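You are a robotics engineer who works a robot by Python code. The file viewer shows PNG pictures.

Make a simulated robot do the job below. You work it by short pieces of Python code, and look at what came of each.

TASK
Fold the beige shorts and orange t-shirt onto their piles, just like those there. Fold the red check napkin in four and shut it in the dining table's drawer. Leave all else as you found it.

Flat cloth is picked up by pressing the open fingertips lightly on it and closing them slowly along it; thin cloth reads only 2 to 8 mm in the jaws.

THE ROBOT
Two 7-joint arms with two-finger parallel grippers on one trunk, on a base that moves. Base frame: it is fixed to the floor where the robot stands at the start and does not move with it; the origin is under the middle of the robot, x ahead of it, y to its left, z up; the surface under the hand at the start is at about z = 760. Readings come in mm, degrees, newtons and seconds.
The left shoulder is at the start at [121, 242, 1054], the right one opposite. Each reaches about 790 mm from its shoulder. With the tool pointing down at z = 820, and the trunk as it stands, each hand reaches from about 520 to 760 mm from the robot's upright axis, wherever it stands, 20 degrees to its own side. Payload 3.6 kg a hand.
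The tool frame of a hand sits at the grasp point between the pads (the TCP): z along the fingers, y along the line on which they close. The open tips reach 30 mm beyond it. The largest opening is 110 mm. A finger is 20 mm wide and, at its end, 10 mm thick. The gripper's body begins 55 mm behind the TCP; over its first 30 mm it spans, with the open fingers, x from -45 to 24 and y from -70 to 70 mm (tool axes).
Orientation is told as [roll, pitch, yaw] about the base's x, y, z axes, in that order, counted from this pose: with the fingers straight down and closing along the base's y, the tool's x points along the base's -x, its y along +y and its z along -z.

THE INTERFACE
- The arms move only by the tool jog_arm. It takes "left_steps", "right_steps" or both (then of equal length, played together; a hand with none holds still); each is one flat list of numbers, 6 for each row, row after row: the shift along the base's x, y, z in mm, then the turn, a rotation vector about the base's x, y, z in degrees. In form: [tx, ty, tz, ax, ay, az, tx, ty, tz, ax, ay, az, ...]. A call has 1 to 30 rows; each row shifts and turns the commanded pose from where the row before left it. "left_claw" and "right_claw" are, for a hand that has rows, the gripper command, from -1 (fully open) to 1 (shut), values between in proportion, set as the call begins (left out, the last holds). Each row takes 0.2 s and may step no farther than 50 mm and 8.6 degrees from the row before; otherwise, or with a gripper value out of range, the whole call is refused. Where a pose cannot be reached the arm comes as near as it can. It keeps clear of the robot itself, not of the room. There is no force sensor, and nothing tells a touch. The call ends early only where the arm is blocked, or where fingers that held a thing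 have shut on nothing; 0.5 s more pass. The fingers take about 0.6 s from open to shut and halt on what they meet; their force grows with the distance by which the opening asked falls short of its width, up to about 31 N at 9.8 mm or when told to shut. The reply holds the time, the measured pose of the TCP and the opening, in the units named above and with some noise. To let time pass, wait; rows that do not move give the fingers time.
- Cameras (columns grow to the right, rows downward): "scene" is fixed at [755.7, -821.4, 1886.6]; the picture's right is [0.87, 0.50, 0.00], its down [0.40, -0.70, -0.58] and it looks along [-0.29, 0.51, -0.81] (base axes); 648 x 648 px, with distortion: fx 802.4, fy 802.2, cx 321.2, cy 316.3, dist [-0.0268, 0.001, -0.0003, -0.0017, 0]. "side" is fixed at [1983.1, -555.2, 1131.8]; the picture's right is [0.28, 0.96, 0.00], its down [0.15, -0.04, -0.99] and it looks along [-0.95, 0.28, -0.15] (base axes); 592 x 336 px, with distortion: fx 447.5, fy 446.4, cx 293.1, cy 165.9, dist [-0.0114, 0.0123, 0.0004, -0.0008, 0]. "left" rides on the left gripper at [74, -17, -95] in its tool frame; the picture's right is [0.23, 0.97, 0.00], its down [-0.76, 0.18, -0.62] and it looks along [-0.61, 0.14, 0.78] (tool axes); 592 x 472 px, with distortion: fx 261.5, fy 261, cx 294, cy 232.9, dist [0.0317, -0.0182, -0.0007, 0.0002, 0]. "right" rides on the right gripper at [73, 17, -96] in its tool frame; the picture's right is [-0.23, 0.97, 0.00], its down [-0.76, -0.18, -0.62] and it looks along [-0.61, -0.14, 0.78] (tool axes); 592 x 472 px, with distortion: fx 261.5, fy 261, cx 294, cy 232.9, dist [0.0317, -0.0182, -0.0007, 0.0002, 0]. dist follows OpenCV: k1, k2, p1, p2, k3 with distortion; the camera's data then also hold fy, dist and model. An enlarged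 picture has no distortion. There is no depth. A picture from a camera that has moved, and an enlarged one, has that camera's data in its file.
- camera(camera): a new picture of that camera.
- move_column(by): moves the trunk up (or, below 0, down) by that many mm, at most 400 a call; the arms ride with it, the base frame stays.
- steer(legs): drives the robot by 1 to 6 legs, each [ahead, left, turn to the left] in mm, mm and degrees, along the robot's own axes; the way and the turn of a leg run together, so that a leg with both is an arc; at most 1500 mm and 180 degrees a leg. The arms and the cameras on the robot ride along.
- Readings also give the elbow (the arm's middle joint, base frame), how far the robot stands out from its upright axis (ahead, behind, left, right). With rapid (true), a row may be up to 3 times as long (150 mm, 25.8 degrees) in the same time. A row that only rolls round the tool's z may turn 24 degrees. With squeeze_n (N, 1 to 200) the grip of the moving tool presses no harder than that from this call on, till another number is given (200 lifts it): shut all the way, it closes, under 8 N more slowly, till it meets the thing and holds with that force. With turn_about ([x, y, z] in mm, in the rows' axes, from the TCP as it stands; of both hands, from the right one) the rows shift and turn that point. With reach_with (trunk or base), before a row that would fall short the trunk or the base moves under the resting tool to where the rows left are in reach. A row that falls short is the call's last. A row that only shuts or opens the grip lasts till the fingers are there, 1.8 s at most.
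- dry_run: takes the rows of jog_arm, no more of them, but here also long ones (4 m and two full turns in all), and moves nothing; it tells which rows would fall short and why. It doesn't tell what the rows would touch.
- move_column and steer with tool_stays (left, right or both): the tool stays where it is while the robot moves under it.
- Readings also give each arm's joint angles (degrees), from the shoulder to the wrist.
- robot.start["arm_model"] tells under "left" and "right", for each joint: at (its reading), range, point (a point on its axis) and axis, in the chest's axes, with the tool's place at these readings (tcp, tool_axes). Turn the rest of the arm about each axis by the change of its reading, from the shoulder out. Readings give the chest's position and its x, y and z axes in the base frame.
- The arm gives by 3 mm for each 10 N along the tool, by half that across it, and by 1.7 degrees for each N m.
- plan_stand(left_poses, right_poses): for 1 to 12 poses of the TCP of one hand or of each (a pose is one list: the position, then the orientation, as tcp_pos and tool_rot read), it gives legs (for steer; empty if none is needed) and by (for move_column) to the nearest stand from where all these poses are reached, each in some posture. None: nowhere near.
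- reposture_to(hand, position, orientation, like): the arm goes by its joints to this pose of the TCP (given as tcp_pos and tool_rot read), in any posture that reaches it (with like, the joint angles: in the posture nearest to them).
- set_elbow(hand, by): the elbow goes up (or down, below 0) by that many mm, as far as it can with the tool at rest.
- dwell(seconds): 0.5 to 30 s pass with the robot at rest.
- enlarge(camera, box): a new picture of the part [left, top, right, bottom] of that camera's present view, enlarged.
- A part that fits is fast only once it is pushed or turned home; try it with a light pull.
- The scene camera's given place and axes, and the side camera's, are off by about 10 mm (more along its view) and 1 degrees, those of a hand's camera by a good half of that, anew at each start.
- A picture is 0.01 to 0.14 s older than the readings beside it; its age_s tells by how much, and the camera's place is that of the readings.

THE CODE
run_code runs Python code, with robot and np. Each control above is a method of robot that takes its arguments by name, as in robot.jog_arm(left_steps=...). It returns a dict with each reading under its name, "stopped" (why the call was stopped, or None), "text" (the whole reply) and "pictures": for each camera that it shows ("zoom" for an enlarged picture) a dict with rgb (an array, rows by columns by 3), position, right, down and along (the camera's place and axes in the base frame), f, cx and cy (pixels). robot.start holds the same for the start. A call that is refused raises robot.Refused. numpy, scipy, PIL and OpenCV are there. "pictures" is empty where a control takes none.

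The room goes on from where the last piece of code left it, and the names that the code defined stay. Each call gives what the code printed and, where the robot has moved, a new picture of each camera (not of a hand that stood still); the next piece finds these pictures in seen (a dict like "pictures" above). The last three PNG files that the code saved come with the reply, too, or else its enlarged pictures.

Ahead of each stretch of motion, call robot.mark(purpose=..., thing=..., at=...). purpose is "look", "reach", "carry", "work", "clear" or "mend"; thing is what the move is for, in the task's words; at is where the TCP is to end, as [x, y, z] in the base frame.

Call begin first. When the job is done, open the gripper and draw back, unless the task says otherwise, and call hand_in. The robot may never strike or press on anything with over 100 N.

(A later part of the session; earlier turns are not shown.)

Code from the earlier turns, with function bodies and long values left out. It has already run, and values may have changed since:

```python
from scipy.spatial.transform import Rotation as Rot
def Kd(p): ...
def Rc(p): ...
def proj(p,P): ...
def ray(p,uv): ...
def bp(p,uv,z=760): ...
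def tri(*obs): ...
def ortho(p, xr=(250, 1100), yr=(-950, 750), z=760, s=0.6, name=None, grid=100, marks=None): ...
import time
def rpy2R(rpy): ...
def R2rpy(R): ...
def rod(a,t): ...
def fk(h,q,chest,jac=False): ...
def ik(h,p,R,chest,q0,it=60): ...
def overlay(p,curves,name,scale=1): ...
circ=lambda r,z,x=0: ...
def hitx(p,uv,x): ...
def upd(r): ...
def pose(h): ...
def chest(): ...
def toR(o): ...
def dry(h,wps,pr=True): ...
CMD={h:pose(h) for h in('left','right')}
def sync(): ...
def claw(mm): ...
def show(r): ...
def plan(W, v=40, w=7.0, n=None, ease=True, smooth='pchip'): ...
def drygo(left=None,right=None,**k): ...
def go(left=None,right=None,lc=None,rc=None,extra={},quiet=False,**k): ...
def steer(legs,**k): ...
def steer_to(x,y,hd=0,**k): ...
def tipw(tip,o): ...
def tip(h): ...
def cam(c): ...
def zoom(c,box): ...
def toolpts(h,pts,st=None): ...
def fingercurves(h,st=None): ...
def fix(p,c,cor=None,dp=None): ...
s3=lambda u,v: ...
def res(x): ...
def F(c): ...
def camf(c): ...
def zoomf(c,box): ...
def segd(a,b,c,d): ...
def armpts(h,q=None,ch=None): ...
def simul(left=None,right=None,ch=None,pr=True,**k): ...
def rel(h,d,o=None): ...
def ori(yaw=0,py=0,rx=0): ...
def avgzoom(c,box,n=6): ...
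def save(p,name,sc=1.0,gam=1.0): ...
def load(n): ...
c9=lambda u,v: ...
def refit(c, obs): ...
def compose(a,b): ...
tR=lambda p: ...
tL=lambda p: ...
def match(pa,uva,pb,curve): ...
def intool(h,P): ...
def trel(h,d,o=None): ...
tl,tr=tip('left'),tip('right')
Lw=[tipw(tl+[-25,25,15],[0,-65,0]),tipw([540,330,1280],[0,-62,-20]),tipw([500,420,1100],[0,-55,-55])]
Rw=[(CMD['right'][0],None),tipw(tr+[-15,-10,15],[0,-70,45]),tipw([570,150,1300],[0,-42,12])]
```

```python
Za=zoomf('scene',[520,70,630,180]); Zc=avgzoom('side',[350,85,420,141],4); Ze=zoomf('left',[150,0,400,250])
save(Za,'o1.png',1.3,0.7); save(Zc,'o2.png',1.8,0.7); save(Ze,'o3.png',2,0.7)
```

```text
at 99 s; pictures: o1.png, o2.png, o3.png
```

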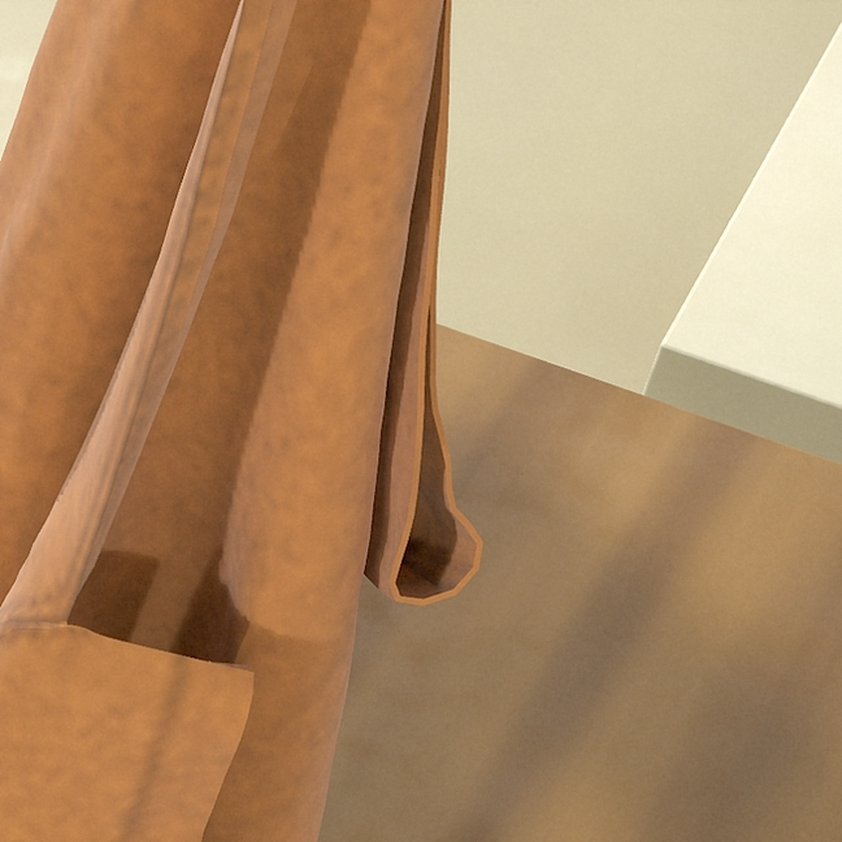

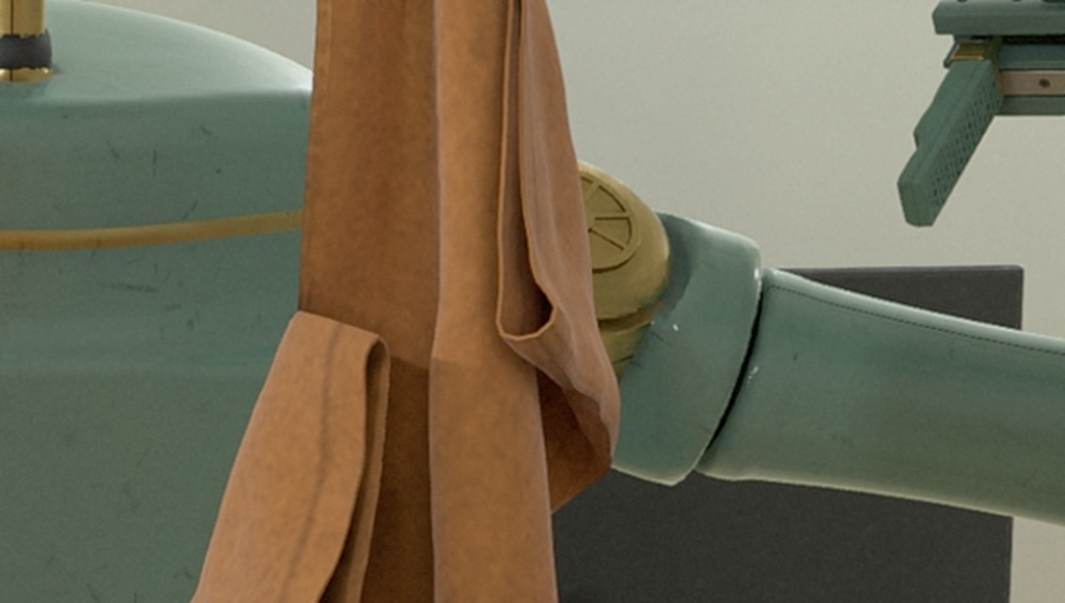

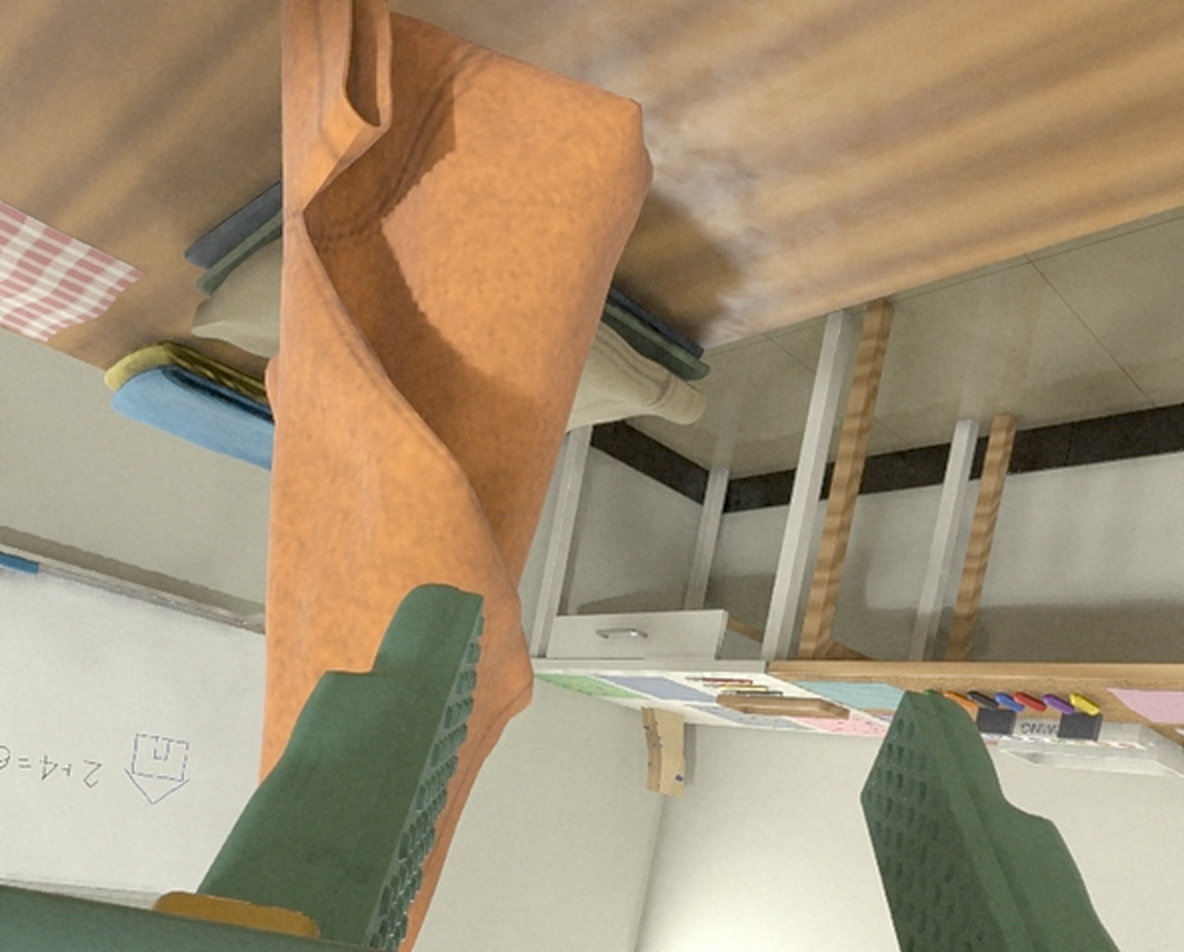

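```python
print(tri((Za,(425/1.3,603/1.3)),(Zc,(520/1.8,342/1.8))), tri((Za,(425/1.3,603/1.3)),(Zc,(520/1.8,342/1.8)),(Ze,(528/2,660/2))))
print('outer',tri((Za,(482/1.3,545/1.3)),(Zc,(555/1.8,312/1.8))),'inner',tri((Za,(393/1.3,588/1.3)),(Zc,(498/1.8,328/1.8))))
seam=np.array([(530,690),(520,600),(470,480),(400,400),(330,290),(303,215)])/2
for uv in [(535,365),(570,390),(600,410),(615,450),(590,485),(555,512)]: print(uv,match(Zc,np.array(uv)/1.8,Ze,seam))
hem=np.array([(482,545),(450,490),(432,380),(437,250),(448,10)])/1.3
for uv in [(535,280),(522,200),(520,50)]: print('hem',uv,match(Zc,np.array(uv)/1.8,Za,hem))
body=np.array([(320,840),(362,580),(390,300),(440,0)])/1.3
for uv in [(470,330),(470,200)]: print('body',uv,match(Zc,np.array(uv)/1.8,Za,body))
print(tip('right'))
```

```text
(array([ 641.06273905,  160.23218122, 1057.75551246]), [1.4598922515653012, 1.459892251565496]) (array([ 642.29861016,  160.45234618, 1058.00666466]), [1.3196538108613263, 2.1897956585113456, 1.9070756382274083])
outer (array([ 646.48326529,  169.60578843, 1067.3270075 ]), [1.9953329621012394, 1.9953329621011744]) inner (array([ 634.72274951,  156.02589401, 1062.02496167]), [1.5579218756141568, 1.5579218756144397])
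(535, 365) (array([ 636.,  167., 1049.]), 0.0, np.float64(0.631578947368421))
(570, 390) (array([ 614.,  191., 1040.]), 0.3, np.float64(1.0526315789473684))
(600, 410) (array([ 580.,  221., 1030.]), 0.3, np.float64(1.5789473684210527))
(615, 450) (array([ 509.,  267., 1012.]), 0.0, np.float64(3.473684210526316))
(590, 485) (array([496., 264., 999.]), 0.0, np.float64(4.2105263157894735))
(555, 512) (array([501., 248., 991.]), 0.1, np.float64(4.2631578947368425))
hem (535, 280) (array([ 648.,  161., 1076.]), 0.6, np.float64(0.0))
hem (522, 200) (array([ 632.,  164., 1100.]), 0.0, np.float64(1.6842105263157894))
hem (520, 50) (array([ 617.,  171., 1146.]), 0.3, np.float64(3.3157894736842106))
body (470, 330) (array([ 632.,  147., 1061.]), 0.2, np.float64(0.8421052631578947))
body (470, 200) (array([ 624.,  150., 1100.]), 0.3, np.float64(1.4736842105263157))
[ 569.65541808  149.87446137 1300.13575407]
at 99 s; pictures: none, as the robot has not moved
```

```python
def spin(h,deg,R=None): return (CMD[h][1] if R is None else R)@Rot.from_euler('z',deg,degrees=True).as_matrix()
Rw=[(CMD['right'][0],spin('right',a)) for a in (70,140,205)]
Lw=[tipw([503,410,1085],[0,-60,-62]),tipw([505,400,1070],[0,-65,-70]),tipw([505,380,1060],[0,-70,-78])]
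s=simul(Lw,Rw,w=8)
robot.mark(purpose='reach',thing='orange t-shirt',at=Lw[-1][0].tolist())
if drygo(Lw,Rw,w=8.2):
    go(Lw,Rw,w=8.2)
    time.sleep(3)
    Za=zoomf('scene',[420,0,648,300]); Zc=avgzoom('side',[310,25,450,215],1); Ze=zoomf('left',[150,0,450,260])
    save(Za,'o1.png',1.4,0.7); save(Zc,'o2.png',2.2,0.7); save(Ze,'o3.png',1.8,0.7)
```

```text
[(365, [0, 0]), (365, [0, 0]), (365, [0, 0]), (366, [0, 0]), (366, [0, 0]), (367, [0, 0]), (367, [0, 0]), (367, [0, 0]), (368, [0, 0]), (368, [0, 0]), (369, [0, 0]), (369, [0, 0]), (370, [0, 0]), (371, [0, 0]), (371, [0, 0]), (372, [0, 0]), (372, [0, 0]), (372, [0, 0]), (372, [0, 0]), (372, [0, 0]), (372, [0, 0]), (371, [0, 0]), (371, [0, 0]), (370, [0, 0]), (369, [0, 0]), (368, [0, 0]), (367, [0, 0])] [  50.   43.   14.  122.  151. -112.   17.] [ 155.   11.  -74.   73. -129.  127.   35.] elbows [327. 623. 882.] [ 376. -110. 1294.]
dry 27 rows: every row is in reach
stopped: None | t 105.1 | base [55.5, 165.1, -0.4] | chest [159.7, 164.4, 1059.3]
  left [498.4, 408.9, 1070.9] [0.3, -69.9, -78.4] gap 60.3 err [-0.7  1.3  0.6] q [50, 43, 14, 122, 152, -113, 17]
  right [550.0, 146.4, 1322.3] [-20.4, 37.3, 160.2] gap 2.7 err [-0.4  0.6  0. ] q [151, 9, -66, 72, -142, 137, 28]
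at 108 s; pictures: scene, right, left, side, o1.png, o2.png, o3.png
```

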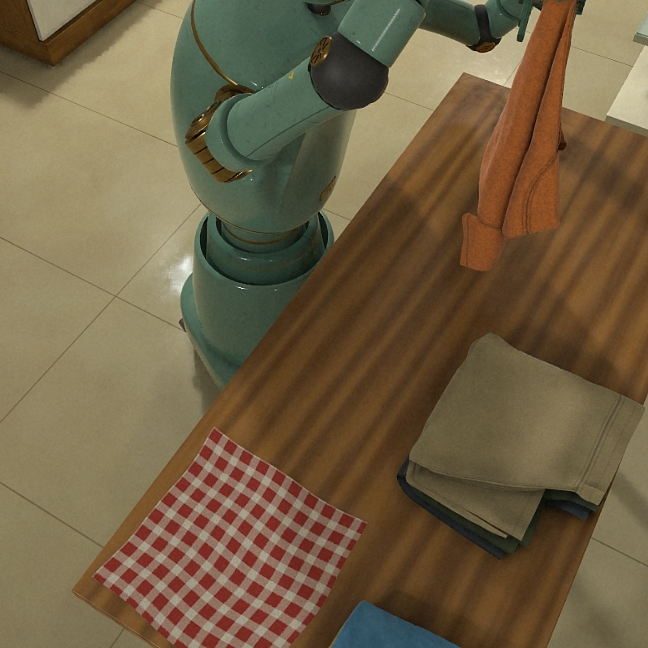

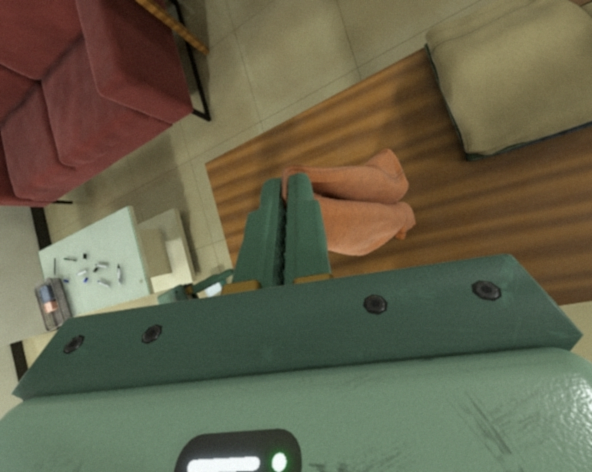

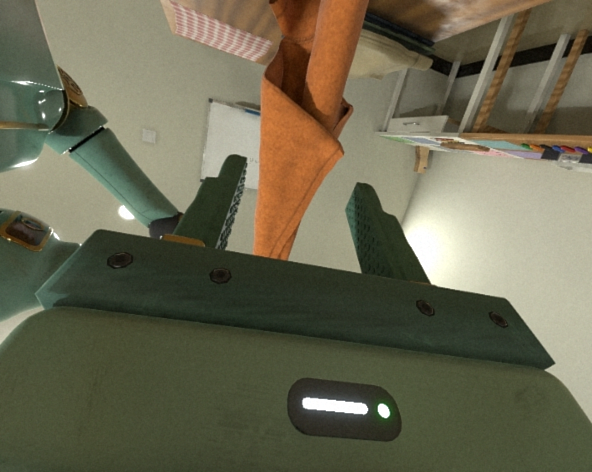

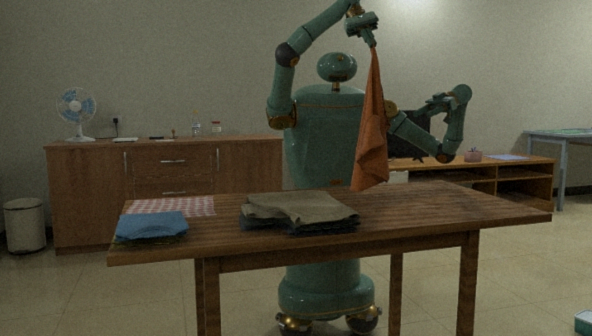

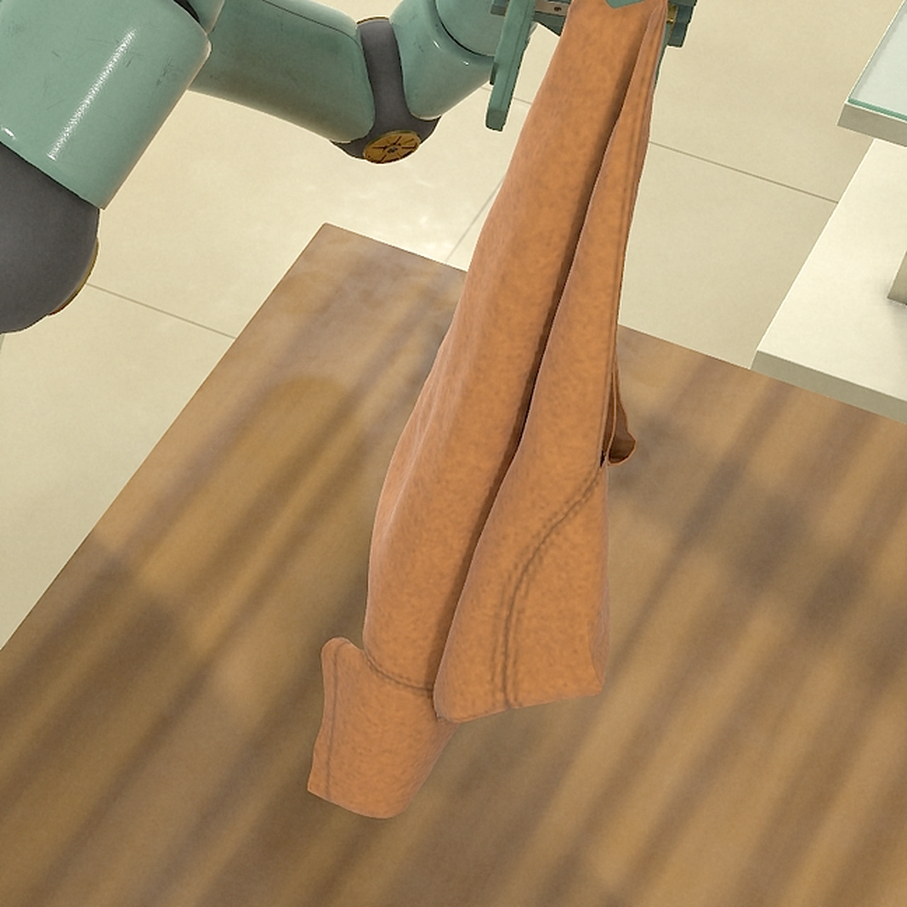

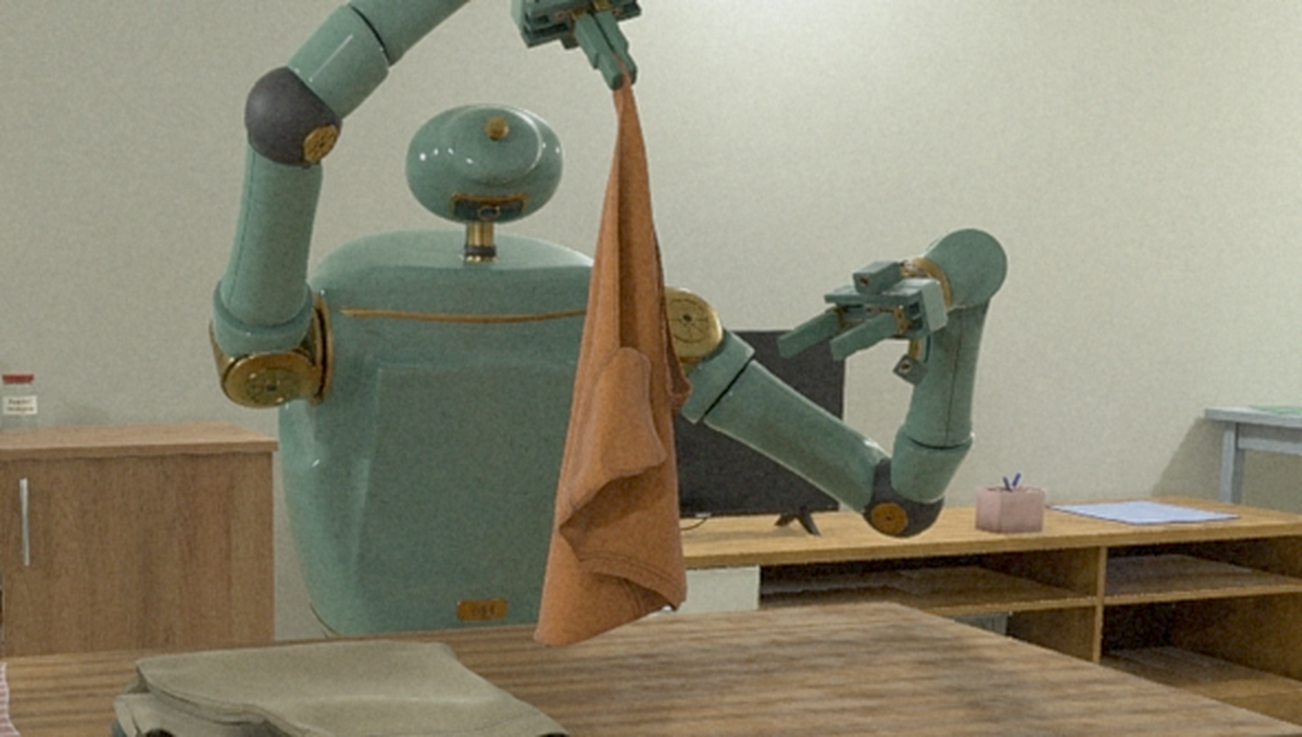

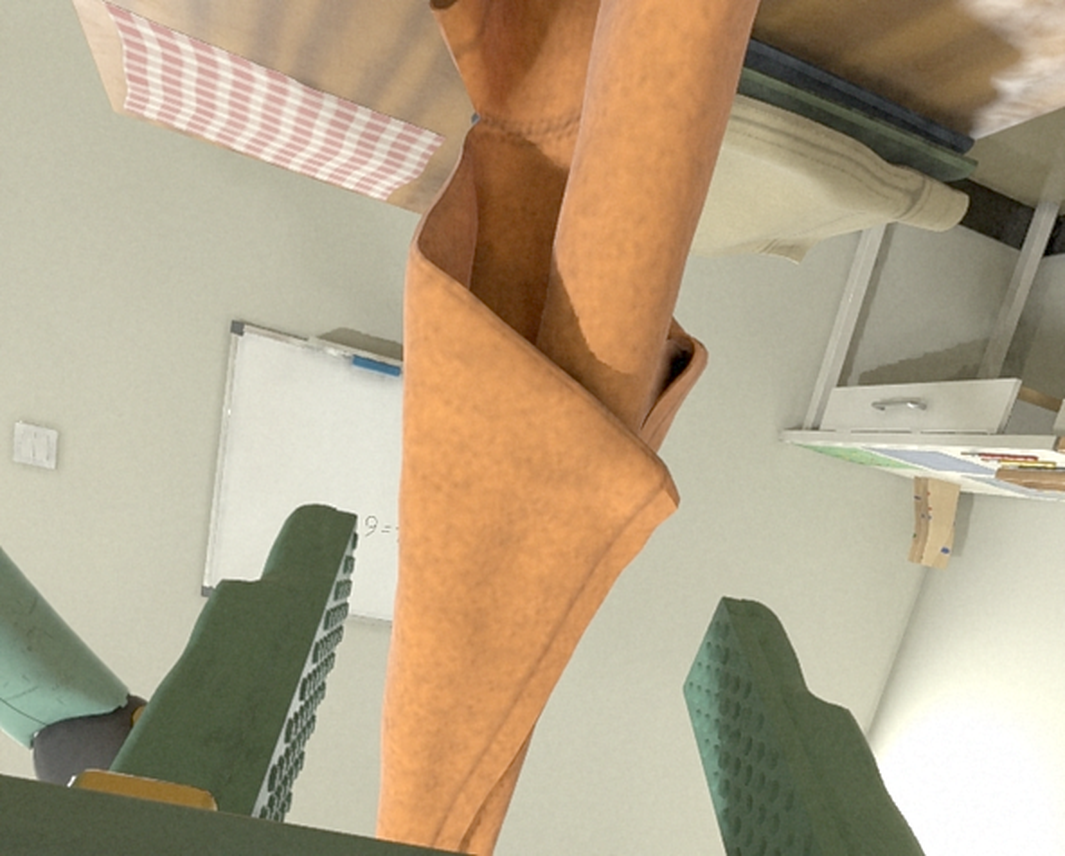

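```python
Za=zoomf('scene',[510,80,600,170]); Zc=avgzoom('side',[350,85,420,141],4); Ze=zoomf('left',[230,40,400,200]); Zr=zoomf('right',[260,120,440,280])
save(Za,'o1.png',1.3,0.7); save(Zc,'o2.png',1.8,0.7); save(Ze,'o3.png',1.8,0.7)
```

```text
at 110 s; pictures: o1.png, o2.png, o3.png
```

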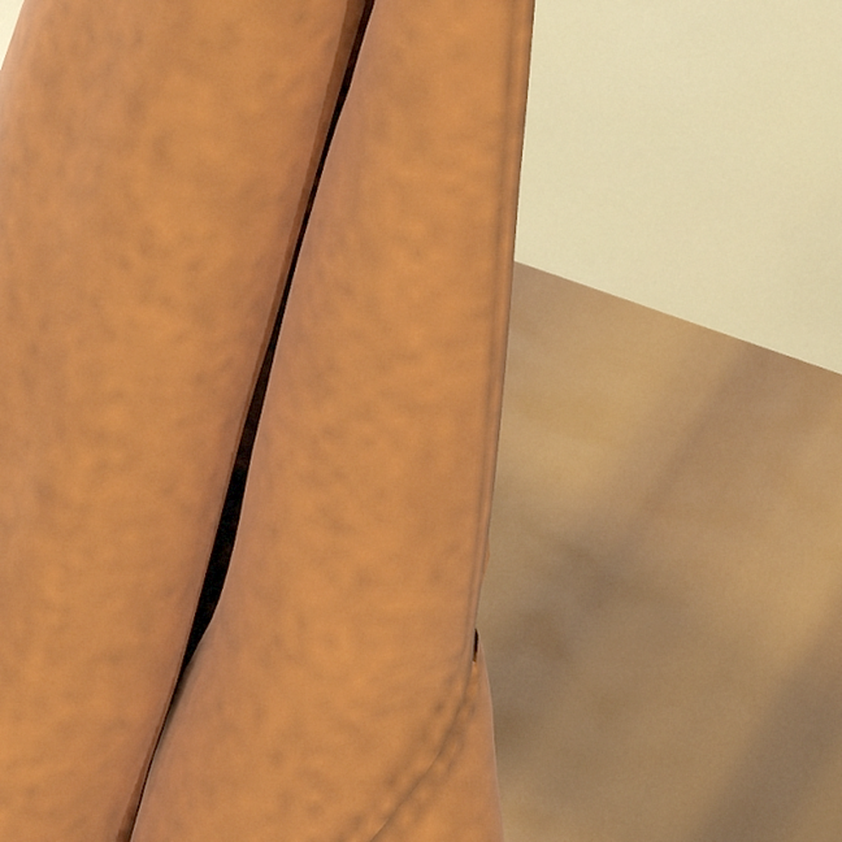

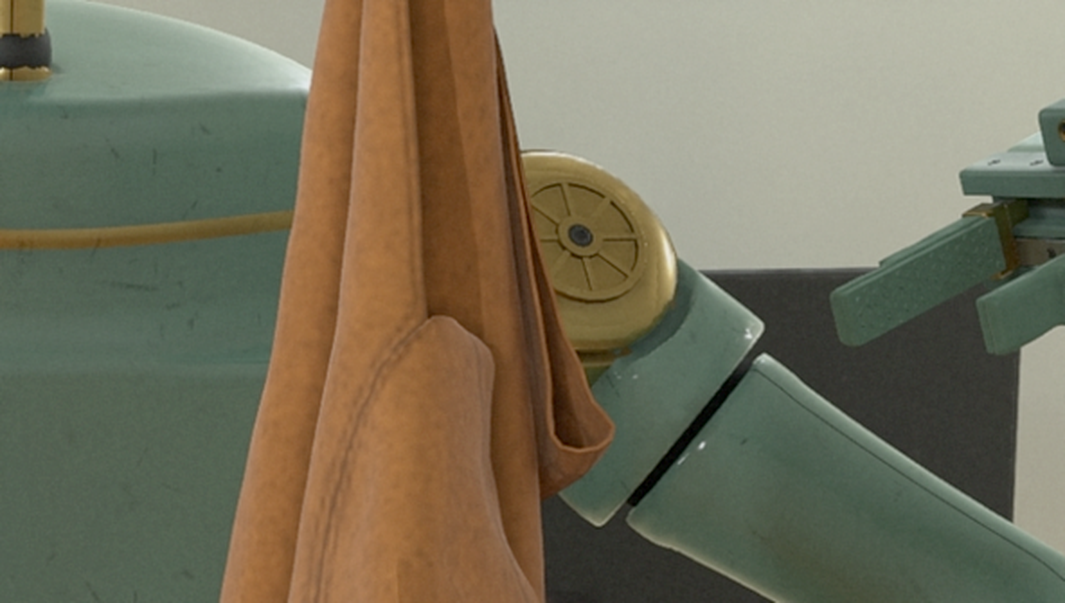

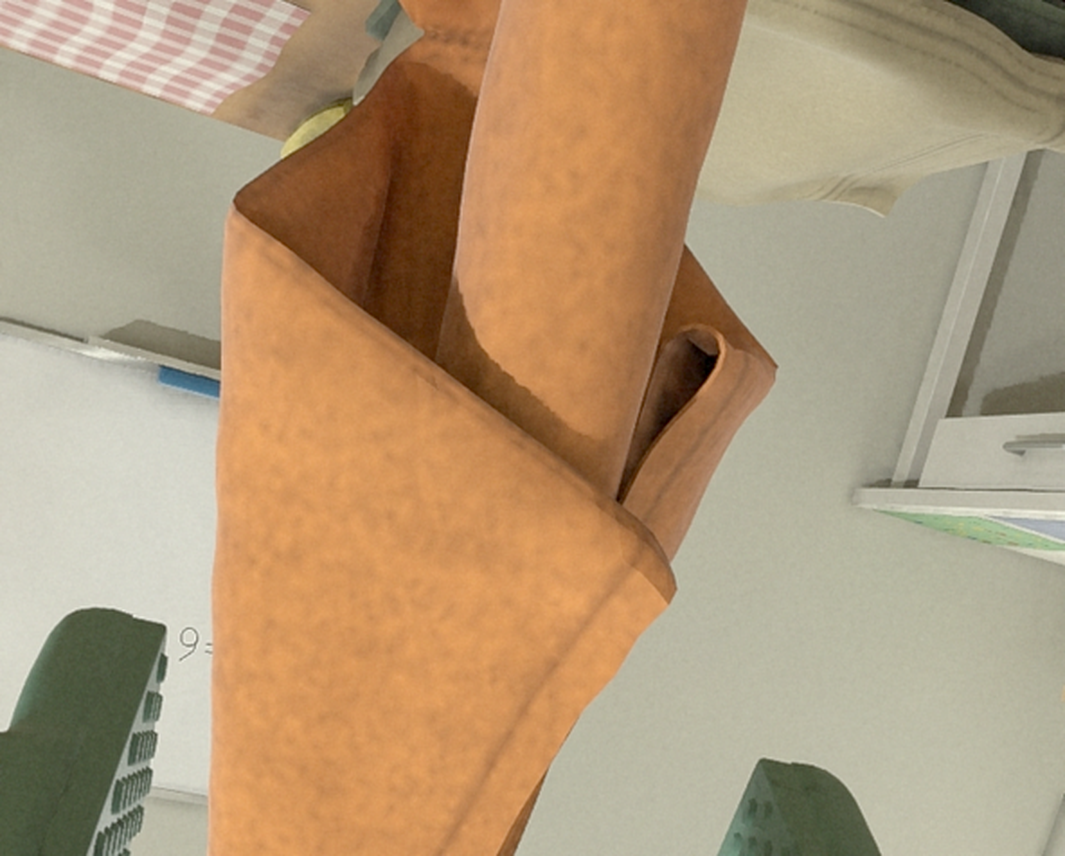

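```python
print(tri((Zc,(600/1.8,448/1.8)),(Ze,(675/1.8,592/1.8))))
X=tri((Zc,(600/1.8,448/1.8)),(Ze,(675/1.8,592/1.8)))[0]
print(tri((Zc,(543/1.8,497/1.8)),(Ze,(520/1.8,430/1.8))), match(Zc,np.array([543,497])/1.8,Ze,np.array([(675,592),(640,520),(435,365),(235,200)])/1.8))
Zr=zoomf('right',[200,100,440,290]); overlay(Zr,[([X],'blue')],'o1.png',1.8)
Ze2=zoomf('left',[230,40,400,200]); save(Ze2,'o2.png',1.0)
```

```text
(array([ 613.97592802,  201.47938465, 1027.39928563]), [6.538700144473012, 6.5387001444728075])
(array([ 565.03823046,  208.02831275, 1005.50530834]), [3.944164350515649, 3.944164350515544]) (array([514., 236., 997.]), 0.0, np.float64(2.473684210526316))
at 110 s; pictures: o1.png, o2.png
```

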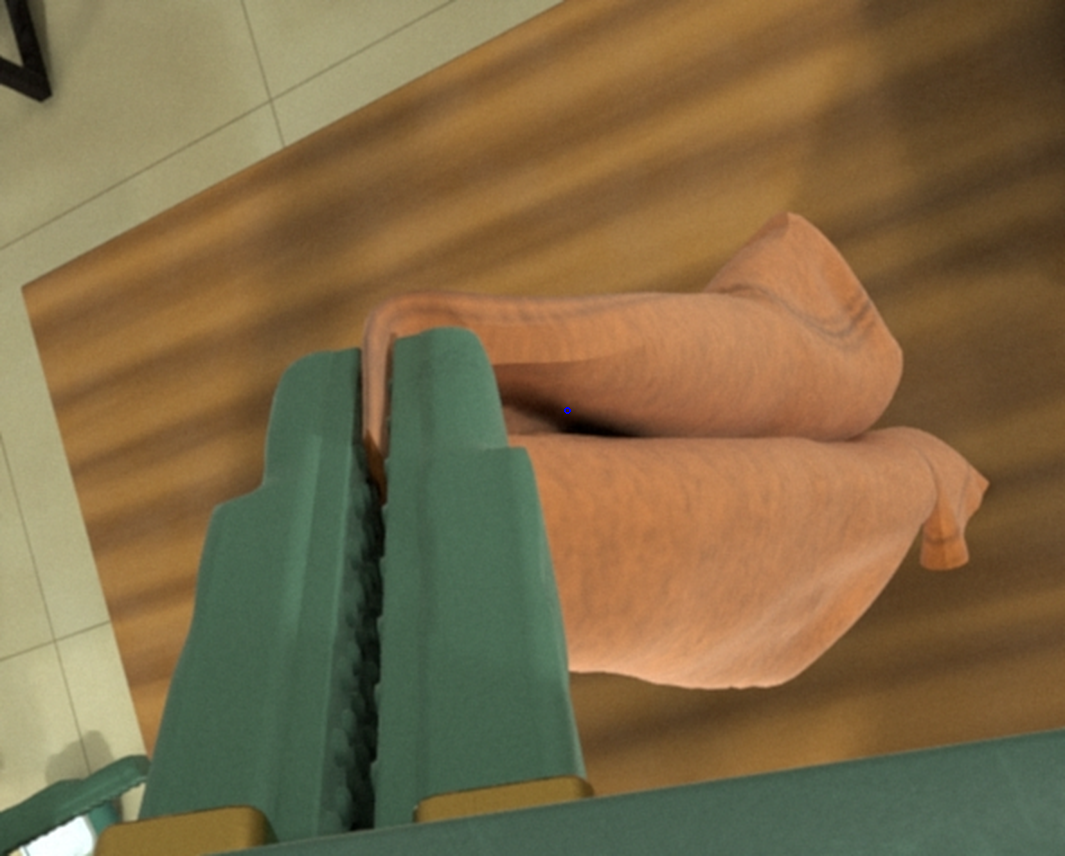

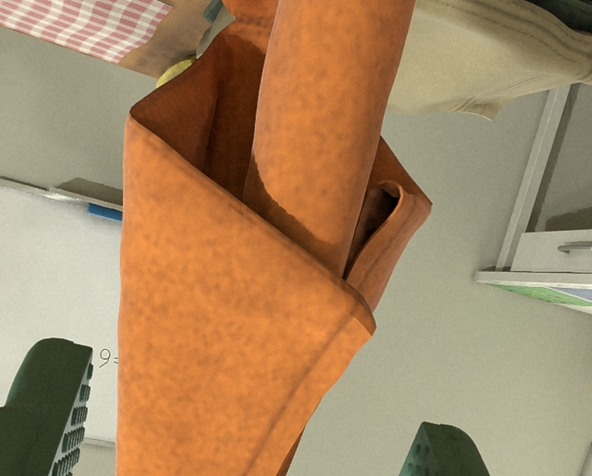

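```python
Rz=lambda a:Rot.from_euler('z',a,degrees=True).as_matrix()
T2=np.array([525,150,1300.]); C2=T2+Rz(70)@(X-tip('right')); print(C2)
u=np.array([np.cos(np.radians(-118)),np.sin(np.radians(-118)),0]); oL=[0,-80,-118]
Rw=[tipw([548,150,1300],Rz(35)@CMD['right'][1]),tipw(T2,Rz(70)@CMD['right'][1])]
Lw=[tipw([530,350,1050],[0,-75,-100]),tipw(C2-100*u+[0,0,20],oL)]
s=simul(Lw,Rw,w=5)
robot.mark(purpose='reach',thing='orange t-shirt',at=Lw[-1][0].tolist())
if drygo(Lw,Rw,w=5):
    go(Lw,Rw,w=5)
    r=upd(robot.dwell(seconds=3))
    Za=zoomf('scene',[420,0,648,300]); Zc=avgzoom('side',[335,85,435,141],3); Ze=zoomf('left',[180,20,420,230])
    save(Za,'o1.png',1.4,0.7); save(Zc,'o2.png',1.8,0.7); save(Ze,'o3.png',1.8,0.7)
```

```text
[ 492.25030571  209.17109937 1027.46677464]
[(367, [0, 0]), (367, [0, 0]), (366, [0, 0]), (365, [0, 0]), (364, [0, 0]), (361, [5, 0]), (364, [20, 0]), (375, [44, 0]), (380, [53, 0]), (384, [64, 0]), (387, [75, 0]), (355, [46, 0]), (348, [65, 0]), (328, [42, 0]), (325, [44, 0])] [  64.   32.  -16.  100.  161. -110.  -11.] [ 136.   16.  -47.   68. -112.  129.  -26.] elbows [399. 561. 893.] [ 433. -141. 1223.]
dry 15 rows: left hand would fall short: row 8, 9, 10, 11, 12, 13, 14 (row 8: joint 5 at its end (1 is at the shoulder); short by 4.0 mm and 2.0 degrees; another posture of the arm reaches the last pose; with reach_with the robot looks for a place from which the rows are in reach)
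at 110 s; pictures: scene, side
```

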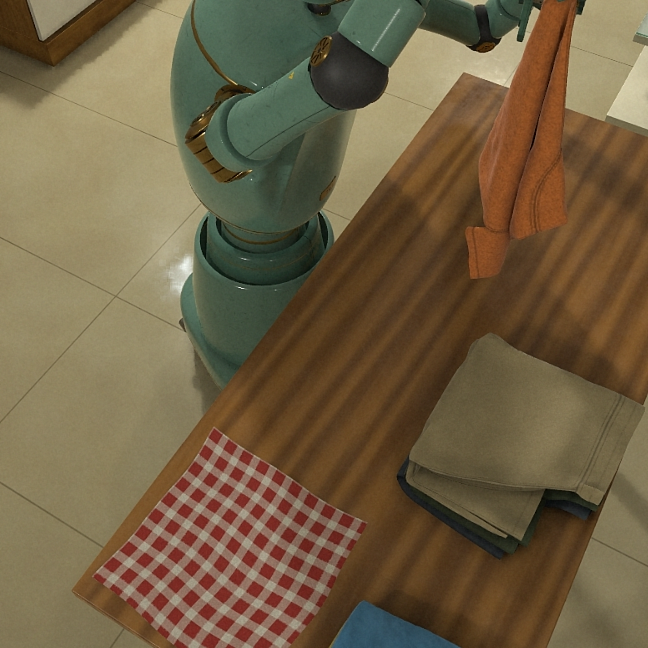

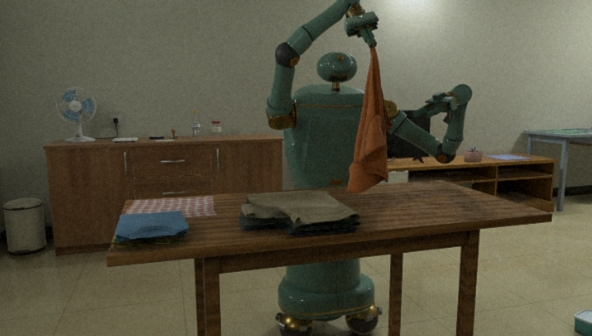

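```python
for rot,az,pit in ((95,-95,-65),(95,-90,-65),(105,-85,-65),(85,-100,-55)):
    T2=np.array([530,150,1300.]); C2=T2+Rz(rot)@(X-tip('right')); oL=[0,pit,az]; u=rpy2R(oL)[:,2]
    Rw=[tipw([550,150,1300],Rz(rot/2)@CMD['right'][1]),tipw(T2,Rz(rot)@CMD['right'][1])]
    Lw=[tipw([500,360,1065],[0,(pit-70)/2,(az-78)/2]),tipw(C2-90*u+[0,0,12],oL)]
    print(rot,az,pit,C2.round()); s=simul(Lw+[tipw(C2+25*u+[0,0,12],oL)],Rw+[Rw[-1]],w=6); drygo(Lw+[tipw(C2+25*u+[0,0,12],oL)],Rw+[Rw[-1]],w=6)
```

```text
95 -95 -65 [ 475.  190. 1027.]
[(368, [0, 0]), (368, [0, 0]), (368, [0, 0]), (367, [0, 0]), (366, [0, 0]), (364, [0, 0]), (361, [0, 0]), (358, [0, 0]), (355, [0, 0]), (350, [0, 0]), (344, [0, 0]), (336, [0, 0]), (327, [0, 0]), (317, [0, 0]), (307, [0, 0]), (297, [0, 0]), (287, [0, 0]), (283, [0, 0]), (285, [0, 0]), (287, [0, 0])] [  64.   18.  -20.  127.  128. -108.   24.] [ 141.   10.  -58.   45. -104.  143.  -68.] elbows [419. 492. 871.] [ 425. -107. 1244.]
dry 20 rows: every row is in reach
95 -90 -65 [ 475.  190. 1027.]
[(368, [0, 0]), (368, [0, 0]), (368, [0, 0]), (367, [0, 0]), (366, [0, 0]), (364, [0, 0]), (361, [0, 0]), (358, [0, 0]), (355, [0, 0]), (350, [0, 0]), (344, [0, 0]), (337, [0, 0]), (329, [0, 0]), (319, [0, 0]), (309, [0, 0]), (299, [0, 0]), (289, [0, 0]), (284, [0, 0]), (287, [0, 0]), (288, [0, 0])] [  63.   19.  -20.  130.  123. -106.   28.] [ 141.   10.  -58.   45. -104.  143.  -68.] elbows [416. 497. 870.] [ 425. -107. 1244.]
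dry 20 rows: every row is in reach
105 -85 -65 [ 469.  180. 1027.]
[(368, [0, 0]), (368, [0, 0]), (369, [0, 0]), (368, [0, 0]), (367, [0, 0]), (366, [0, 0]), (364, [0, 0]), (362, [0, 0]), (359, [0, 0]), (356, [0, 0]), (351, [0, 0]), (346, [0, 0]), (339, [0, 0]), (332, [0, 0]), (324, [0, 0]), (315, [0, 0]), (306, [0, 0]), (296, [0, 0]), (287, [0, 0]), (283, [0, 0]), (286, [0, 0]), (286, [0, 0])] [  64.   19.  -22.  134.  116. -104.   34.] [ 146.    5.  -72.   31. -104.  158.  -97.] elbows [417. 495. 871.] [ 412.  -76. 1261.]
dry 22 rows: every row is in reach
85 -100 -55 [ 483.  199. 1027.]
[(368, [0, 0]), (368, [0, 0]), (367, [0, 0]), (366, [0, 0]), (363, [0, 0]), (361, [0, 0]), (357, [0, 0]), (353, [0, 0]), (348, [0, 0]), (339, [0, 0]), (329, [0, 0]), (317, [0, 0]), (304, [0, 0]), (290, [0, 0]), (278, [0, 0]), (268, [0, 0]), (267, [0, 0]), (271, [0, 0]), (272, [0, 0])] [  73.   21.  -26.  120.  138. -115.   25.] [ 138.   13.  -52.   56. -107.  135.  -49.] elbows [441. 507. 914.] [ 431. -125. 1232.]
dry 19 rows: every row is in reach
at 110 s; pictures: scene, side
```

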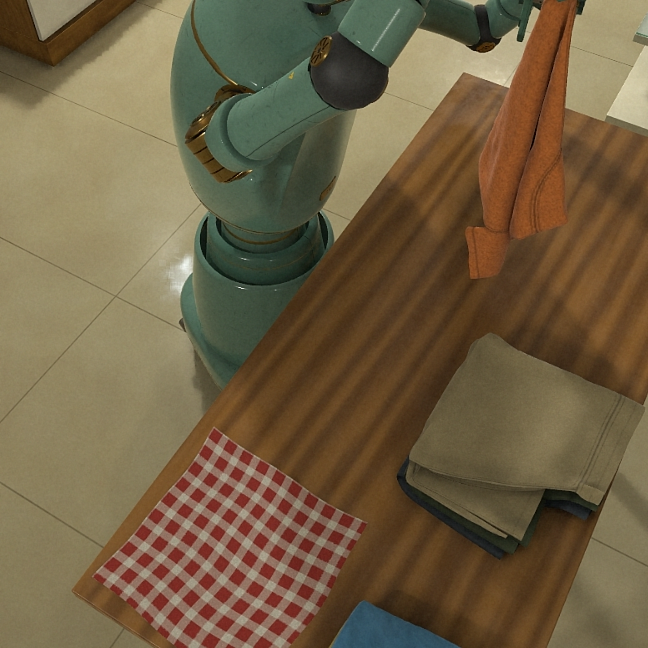

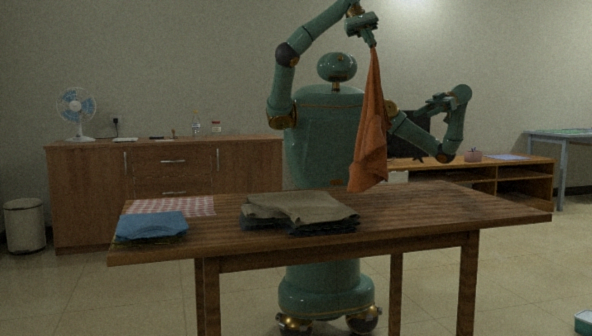

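```python
rot,az,pit=88,-98,-60
T2=np.array([530,150,1300.]); C2=T2+Rz(rot)@(X-tip('right')); oL=[0,pit,az]; u=rpy2R(oL)[:,2]
Rw=[tipw([550,150,1300],Rz(rot/2)@CMD['right'][1]),tipw(T2,Rz(rot)@CMD['right'][1])]
Lw=[tipw([500,360,1070],[0,(pit-70)/2,(az-78)/2]),tipw(C2-90*u+[0,0,12],oL)]
robot.mark(purpose='reach',thing='orange t-shirt',at=Lw[-1][0].tolist())
if drygo(Lw,Rw,w=5):
    go(Lw,Rw,w=5)
    r=upd(robot.dwell(seconds=3))
    Za=zoomf('scene',[420,0,648,300]); Zc=avgzoom('side',[335,85,435,141],3); Ze=zoomf('left',[180,20,420,230])
    save(Za,'o1.png',1.4,0.7); save(Zc,'o2.png',1.8,0.7); save(Ze,'o3.png',1.8,0.7)
```

```text
dry 19 rows: every row is in reach
stopped: None | t 113.8 | base [55.5, 165.1, -0.4] | chest [159.8, 164.3, 1059.4]
  left [494.6, 299.6, 1099.8] [-0.1, -59.9, -97.7] gap 60.3 err [-0.4  0.5  0.3] q [77, 35, -16, 116, 155, -116, 21]
  right [533.4, 130.8, 1322.5] [-21.0, 37.2, -112.0] gap 2.7 err [-0.1  0.6  0.2] q [140, 12, -56, 52, -103, 136, -54]
at 117 s; pictures: scene, right, left, side, o1.png, o2.png, o3.png
```

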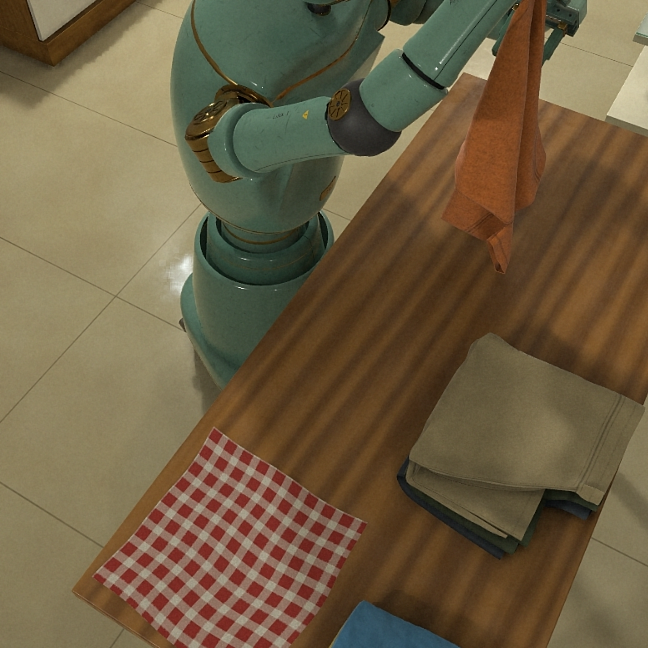

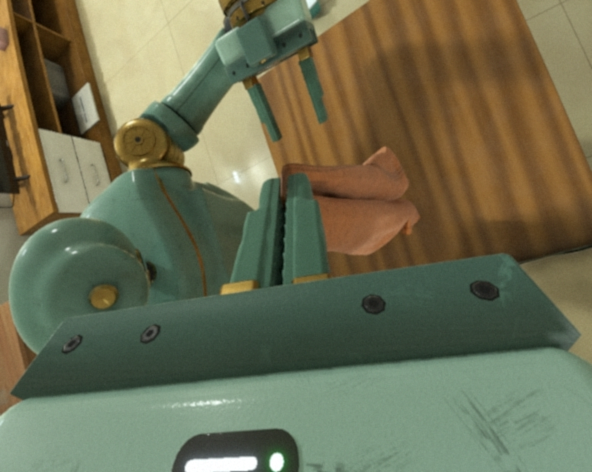

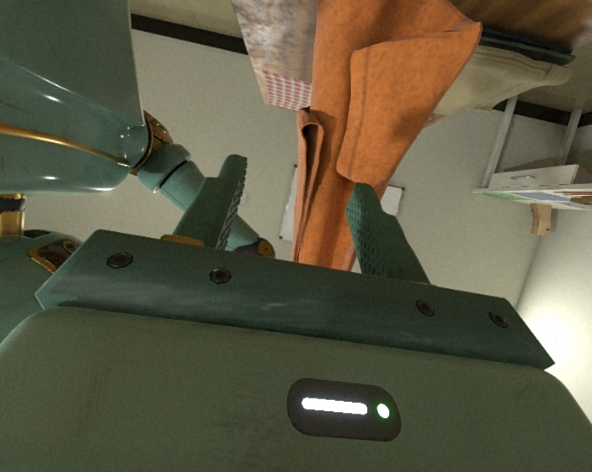

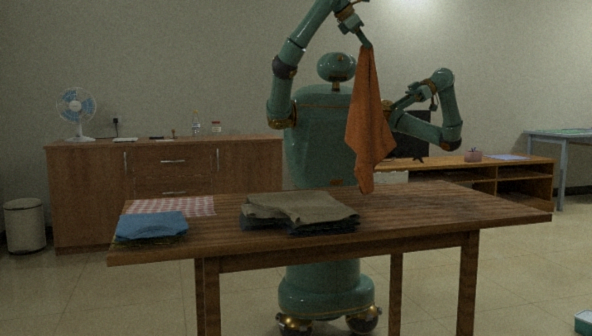

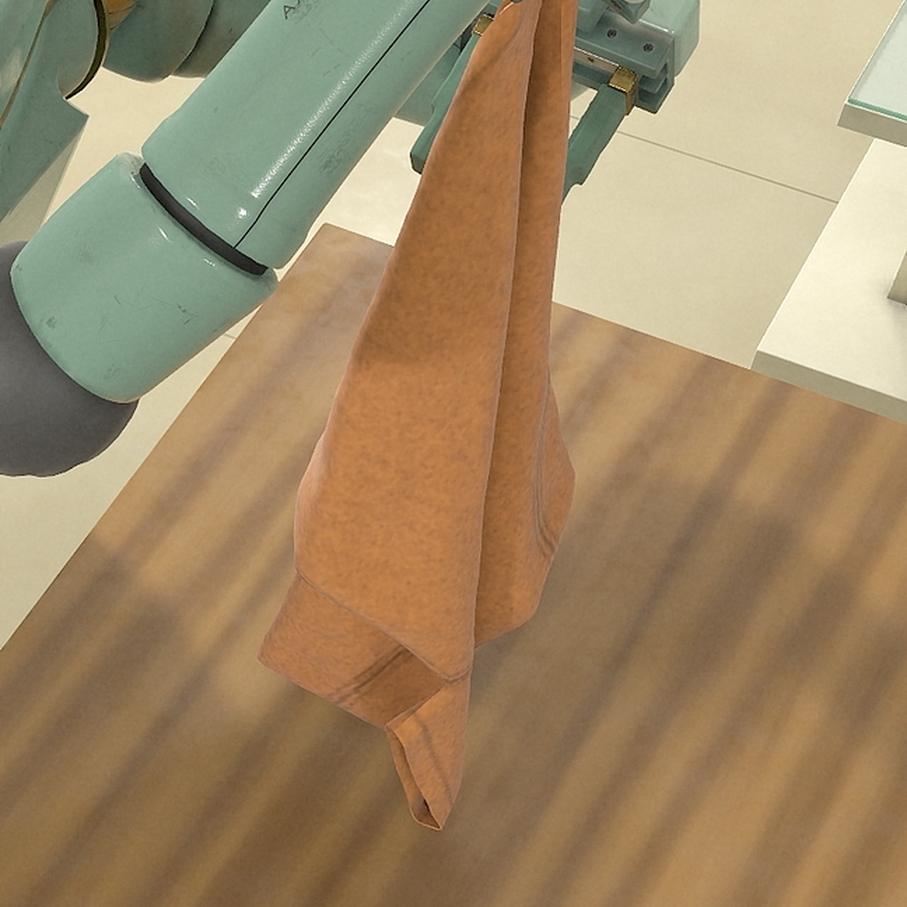

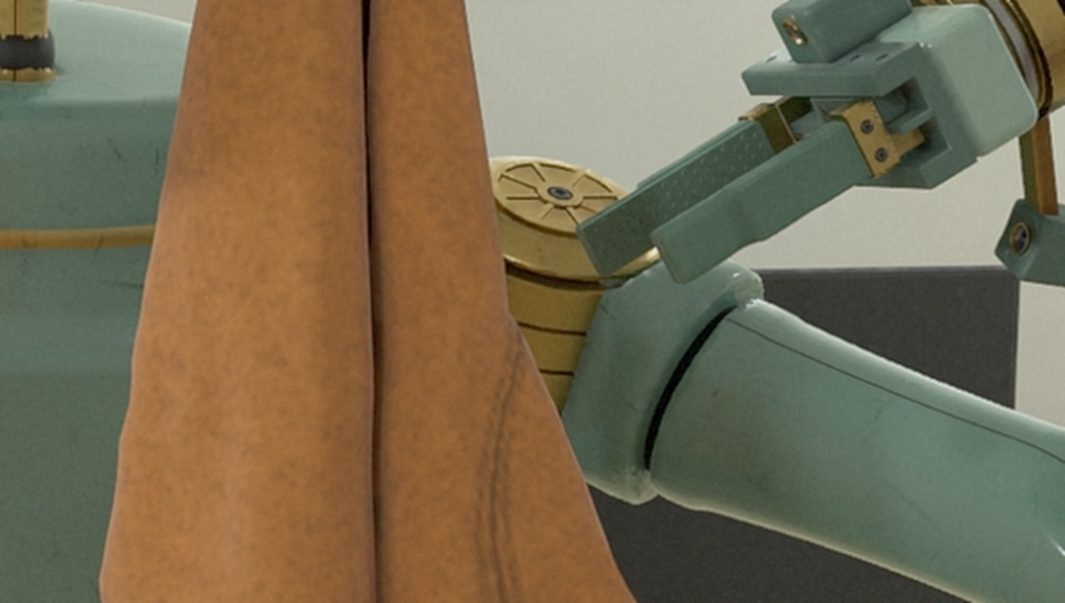

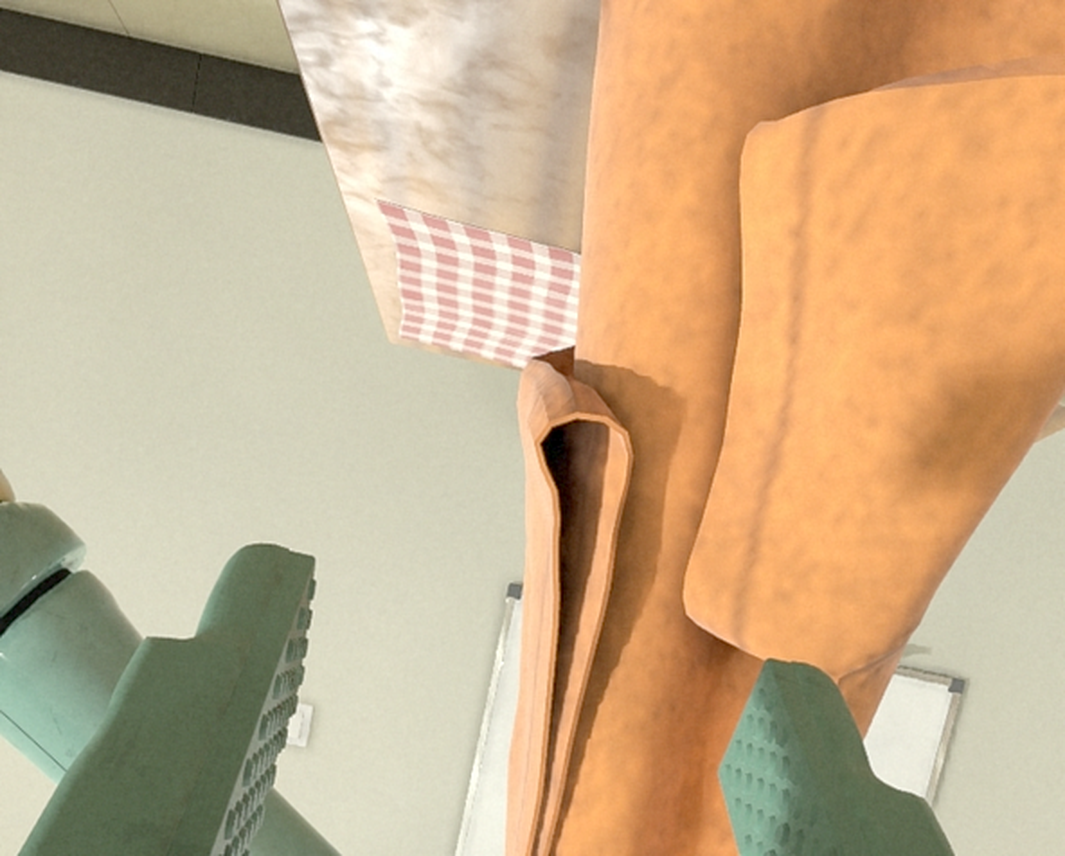

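```python
Ze1=Ze; uv1=(582/1.8,418/1.8)
rr=ray(Ze1,[uv1])[0]; rr/=np.linalg.norm(rr); Pc=Ze1['position']+rr*np.dot(C2-Ze1['position'],rr); print(C2,Pc,intool('left',Pc))
d=intool('left',Pc)
Lw=[trel('left',[d[0]-12,d[1]-2,d[2]-30-28])]
if drygo(Lw,v=20):
    go(Lw,v=20,lc=38)
    Ze=zoomf('left',[200,40,420,250]); save(Ze,'o3.png',1.8,0.7)
```

```text
[ 480.56831456  196.15484753 1027.46677464] [ 491.42190123  195.14927977 1030.95172216] [  8.  11. 125.]
dry 5 rows: every row is in reach
stopped: None | t 118.8 | base [55.5, 165.1, -0.4] | chest [159.6, 164.4, 1059.8]
  left [495.1, 238.9, 1070.2] [-0.1, -60.1, -98.1] gap 38.4 err [-0.5  0.5  0.8] q [73, 25, -19, 119, 143, -114, 23]
  right [533.5, 130.9, 1322.6] [-21.0, 37.2, -112.1] gap 2.7 err [0.  0.7 0.3] q [140, 12, -56, 52, -103, 136, -54]
at 119 s; pictures: scene, left, side, o3.png
```

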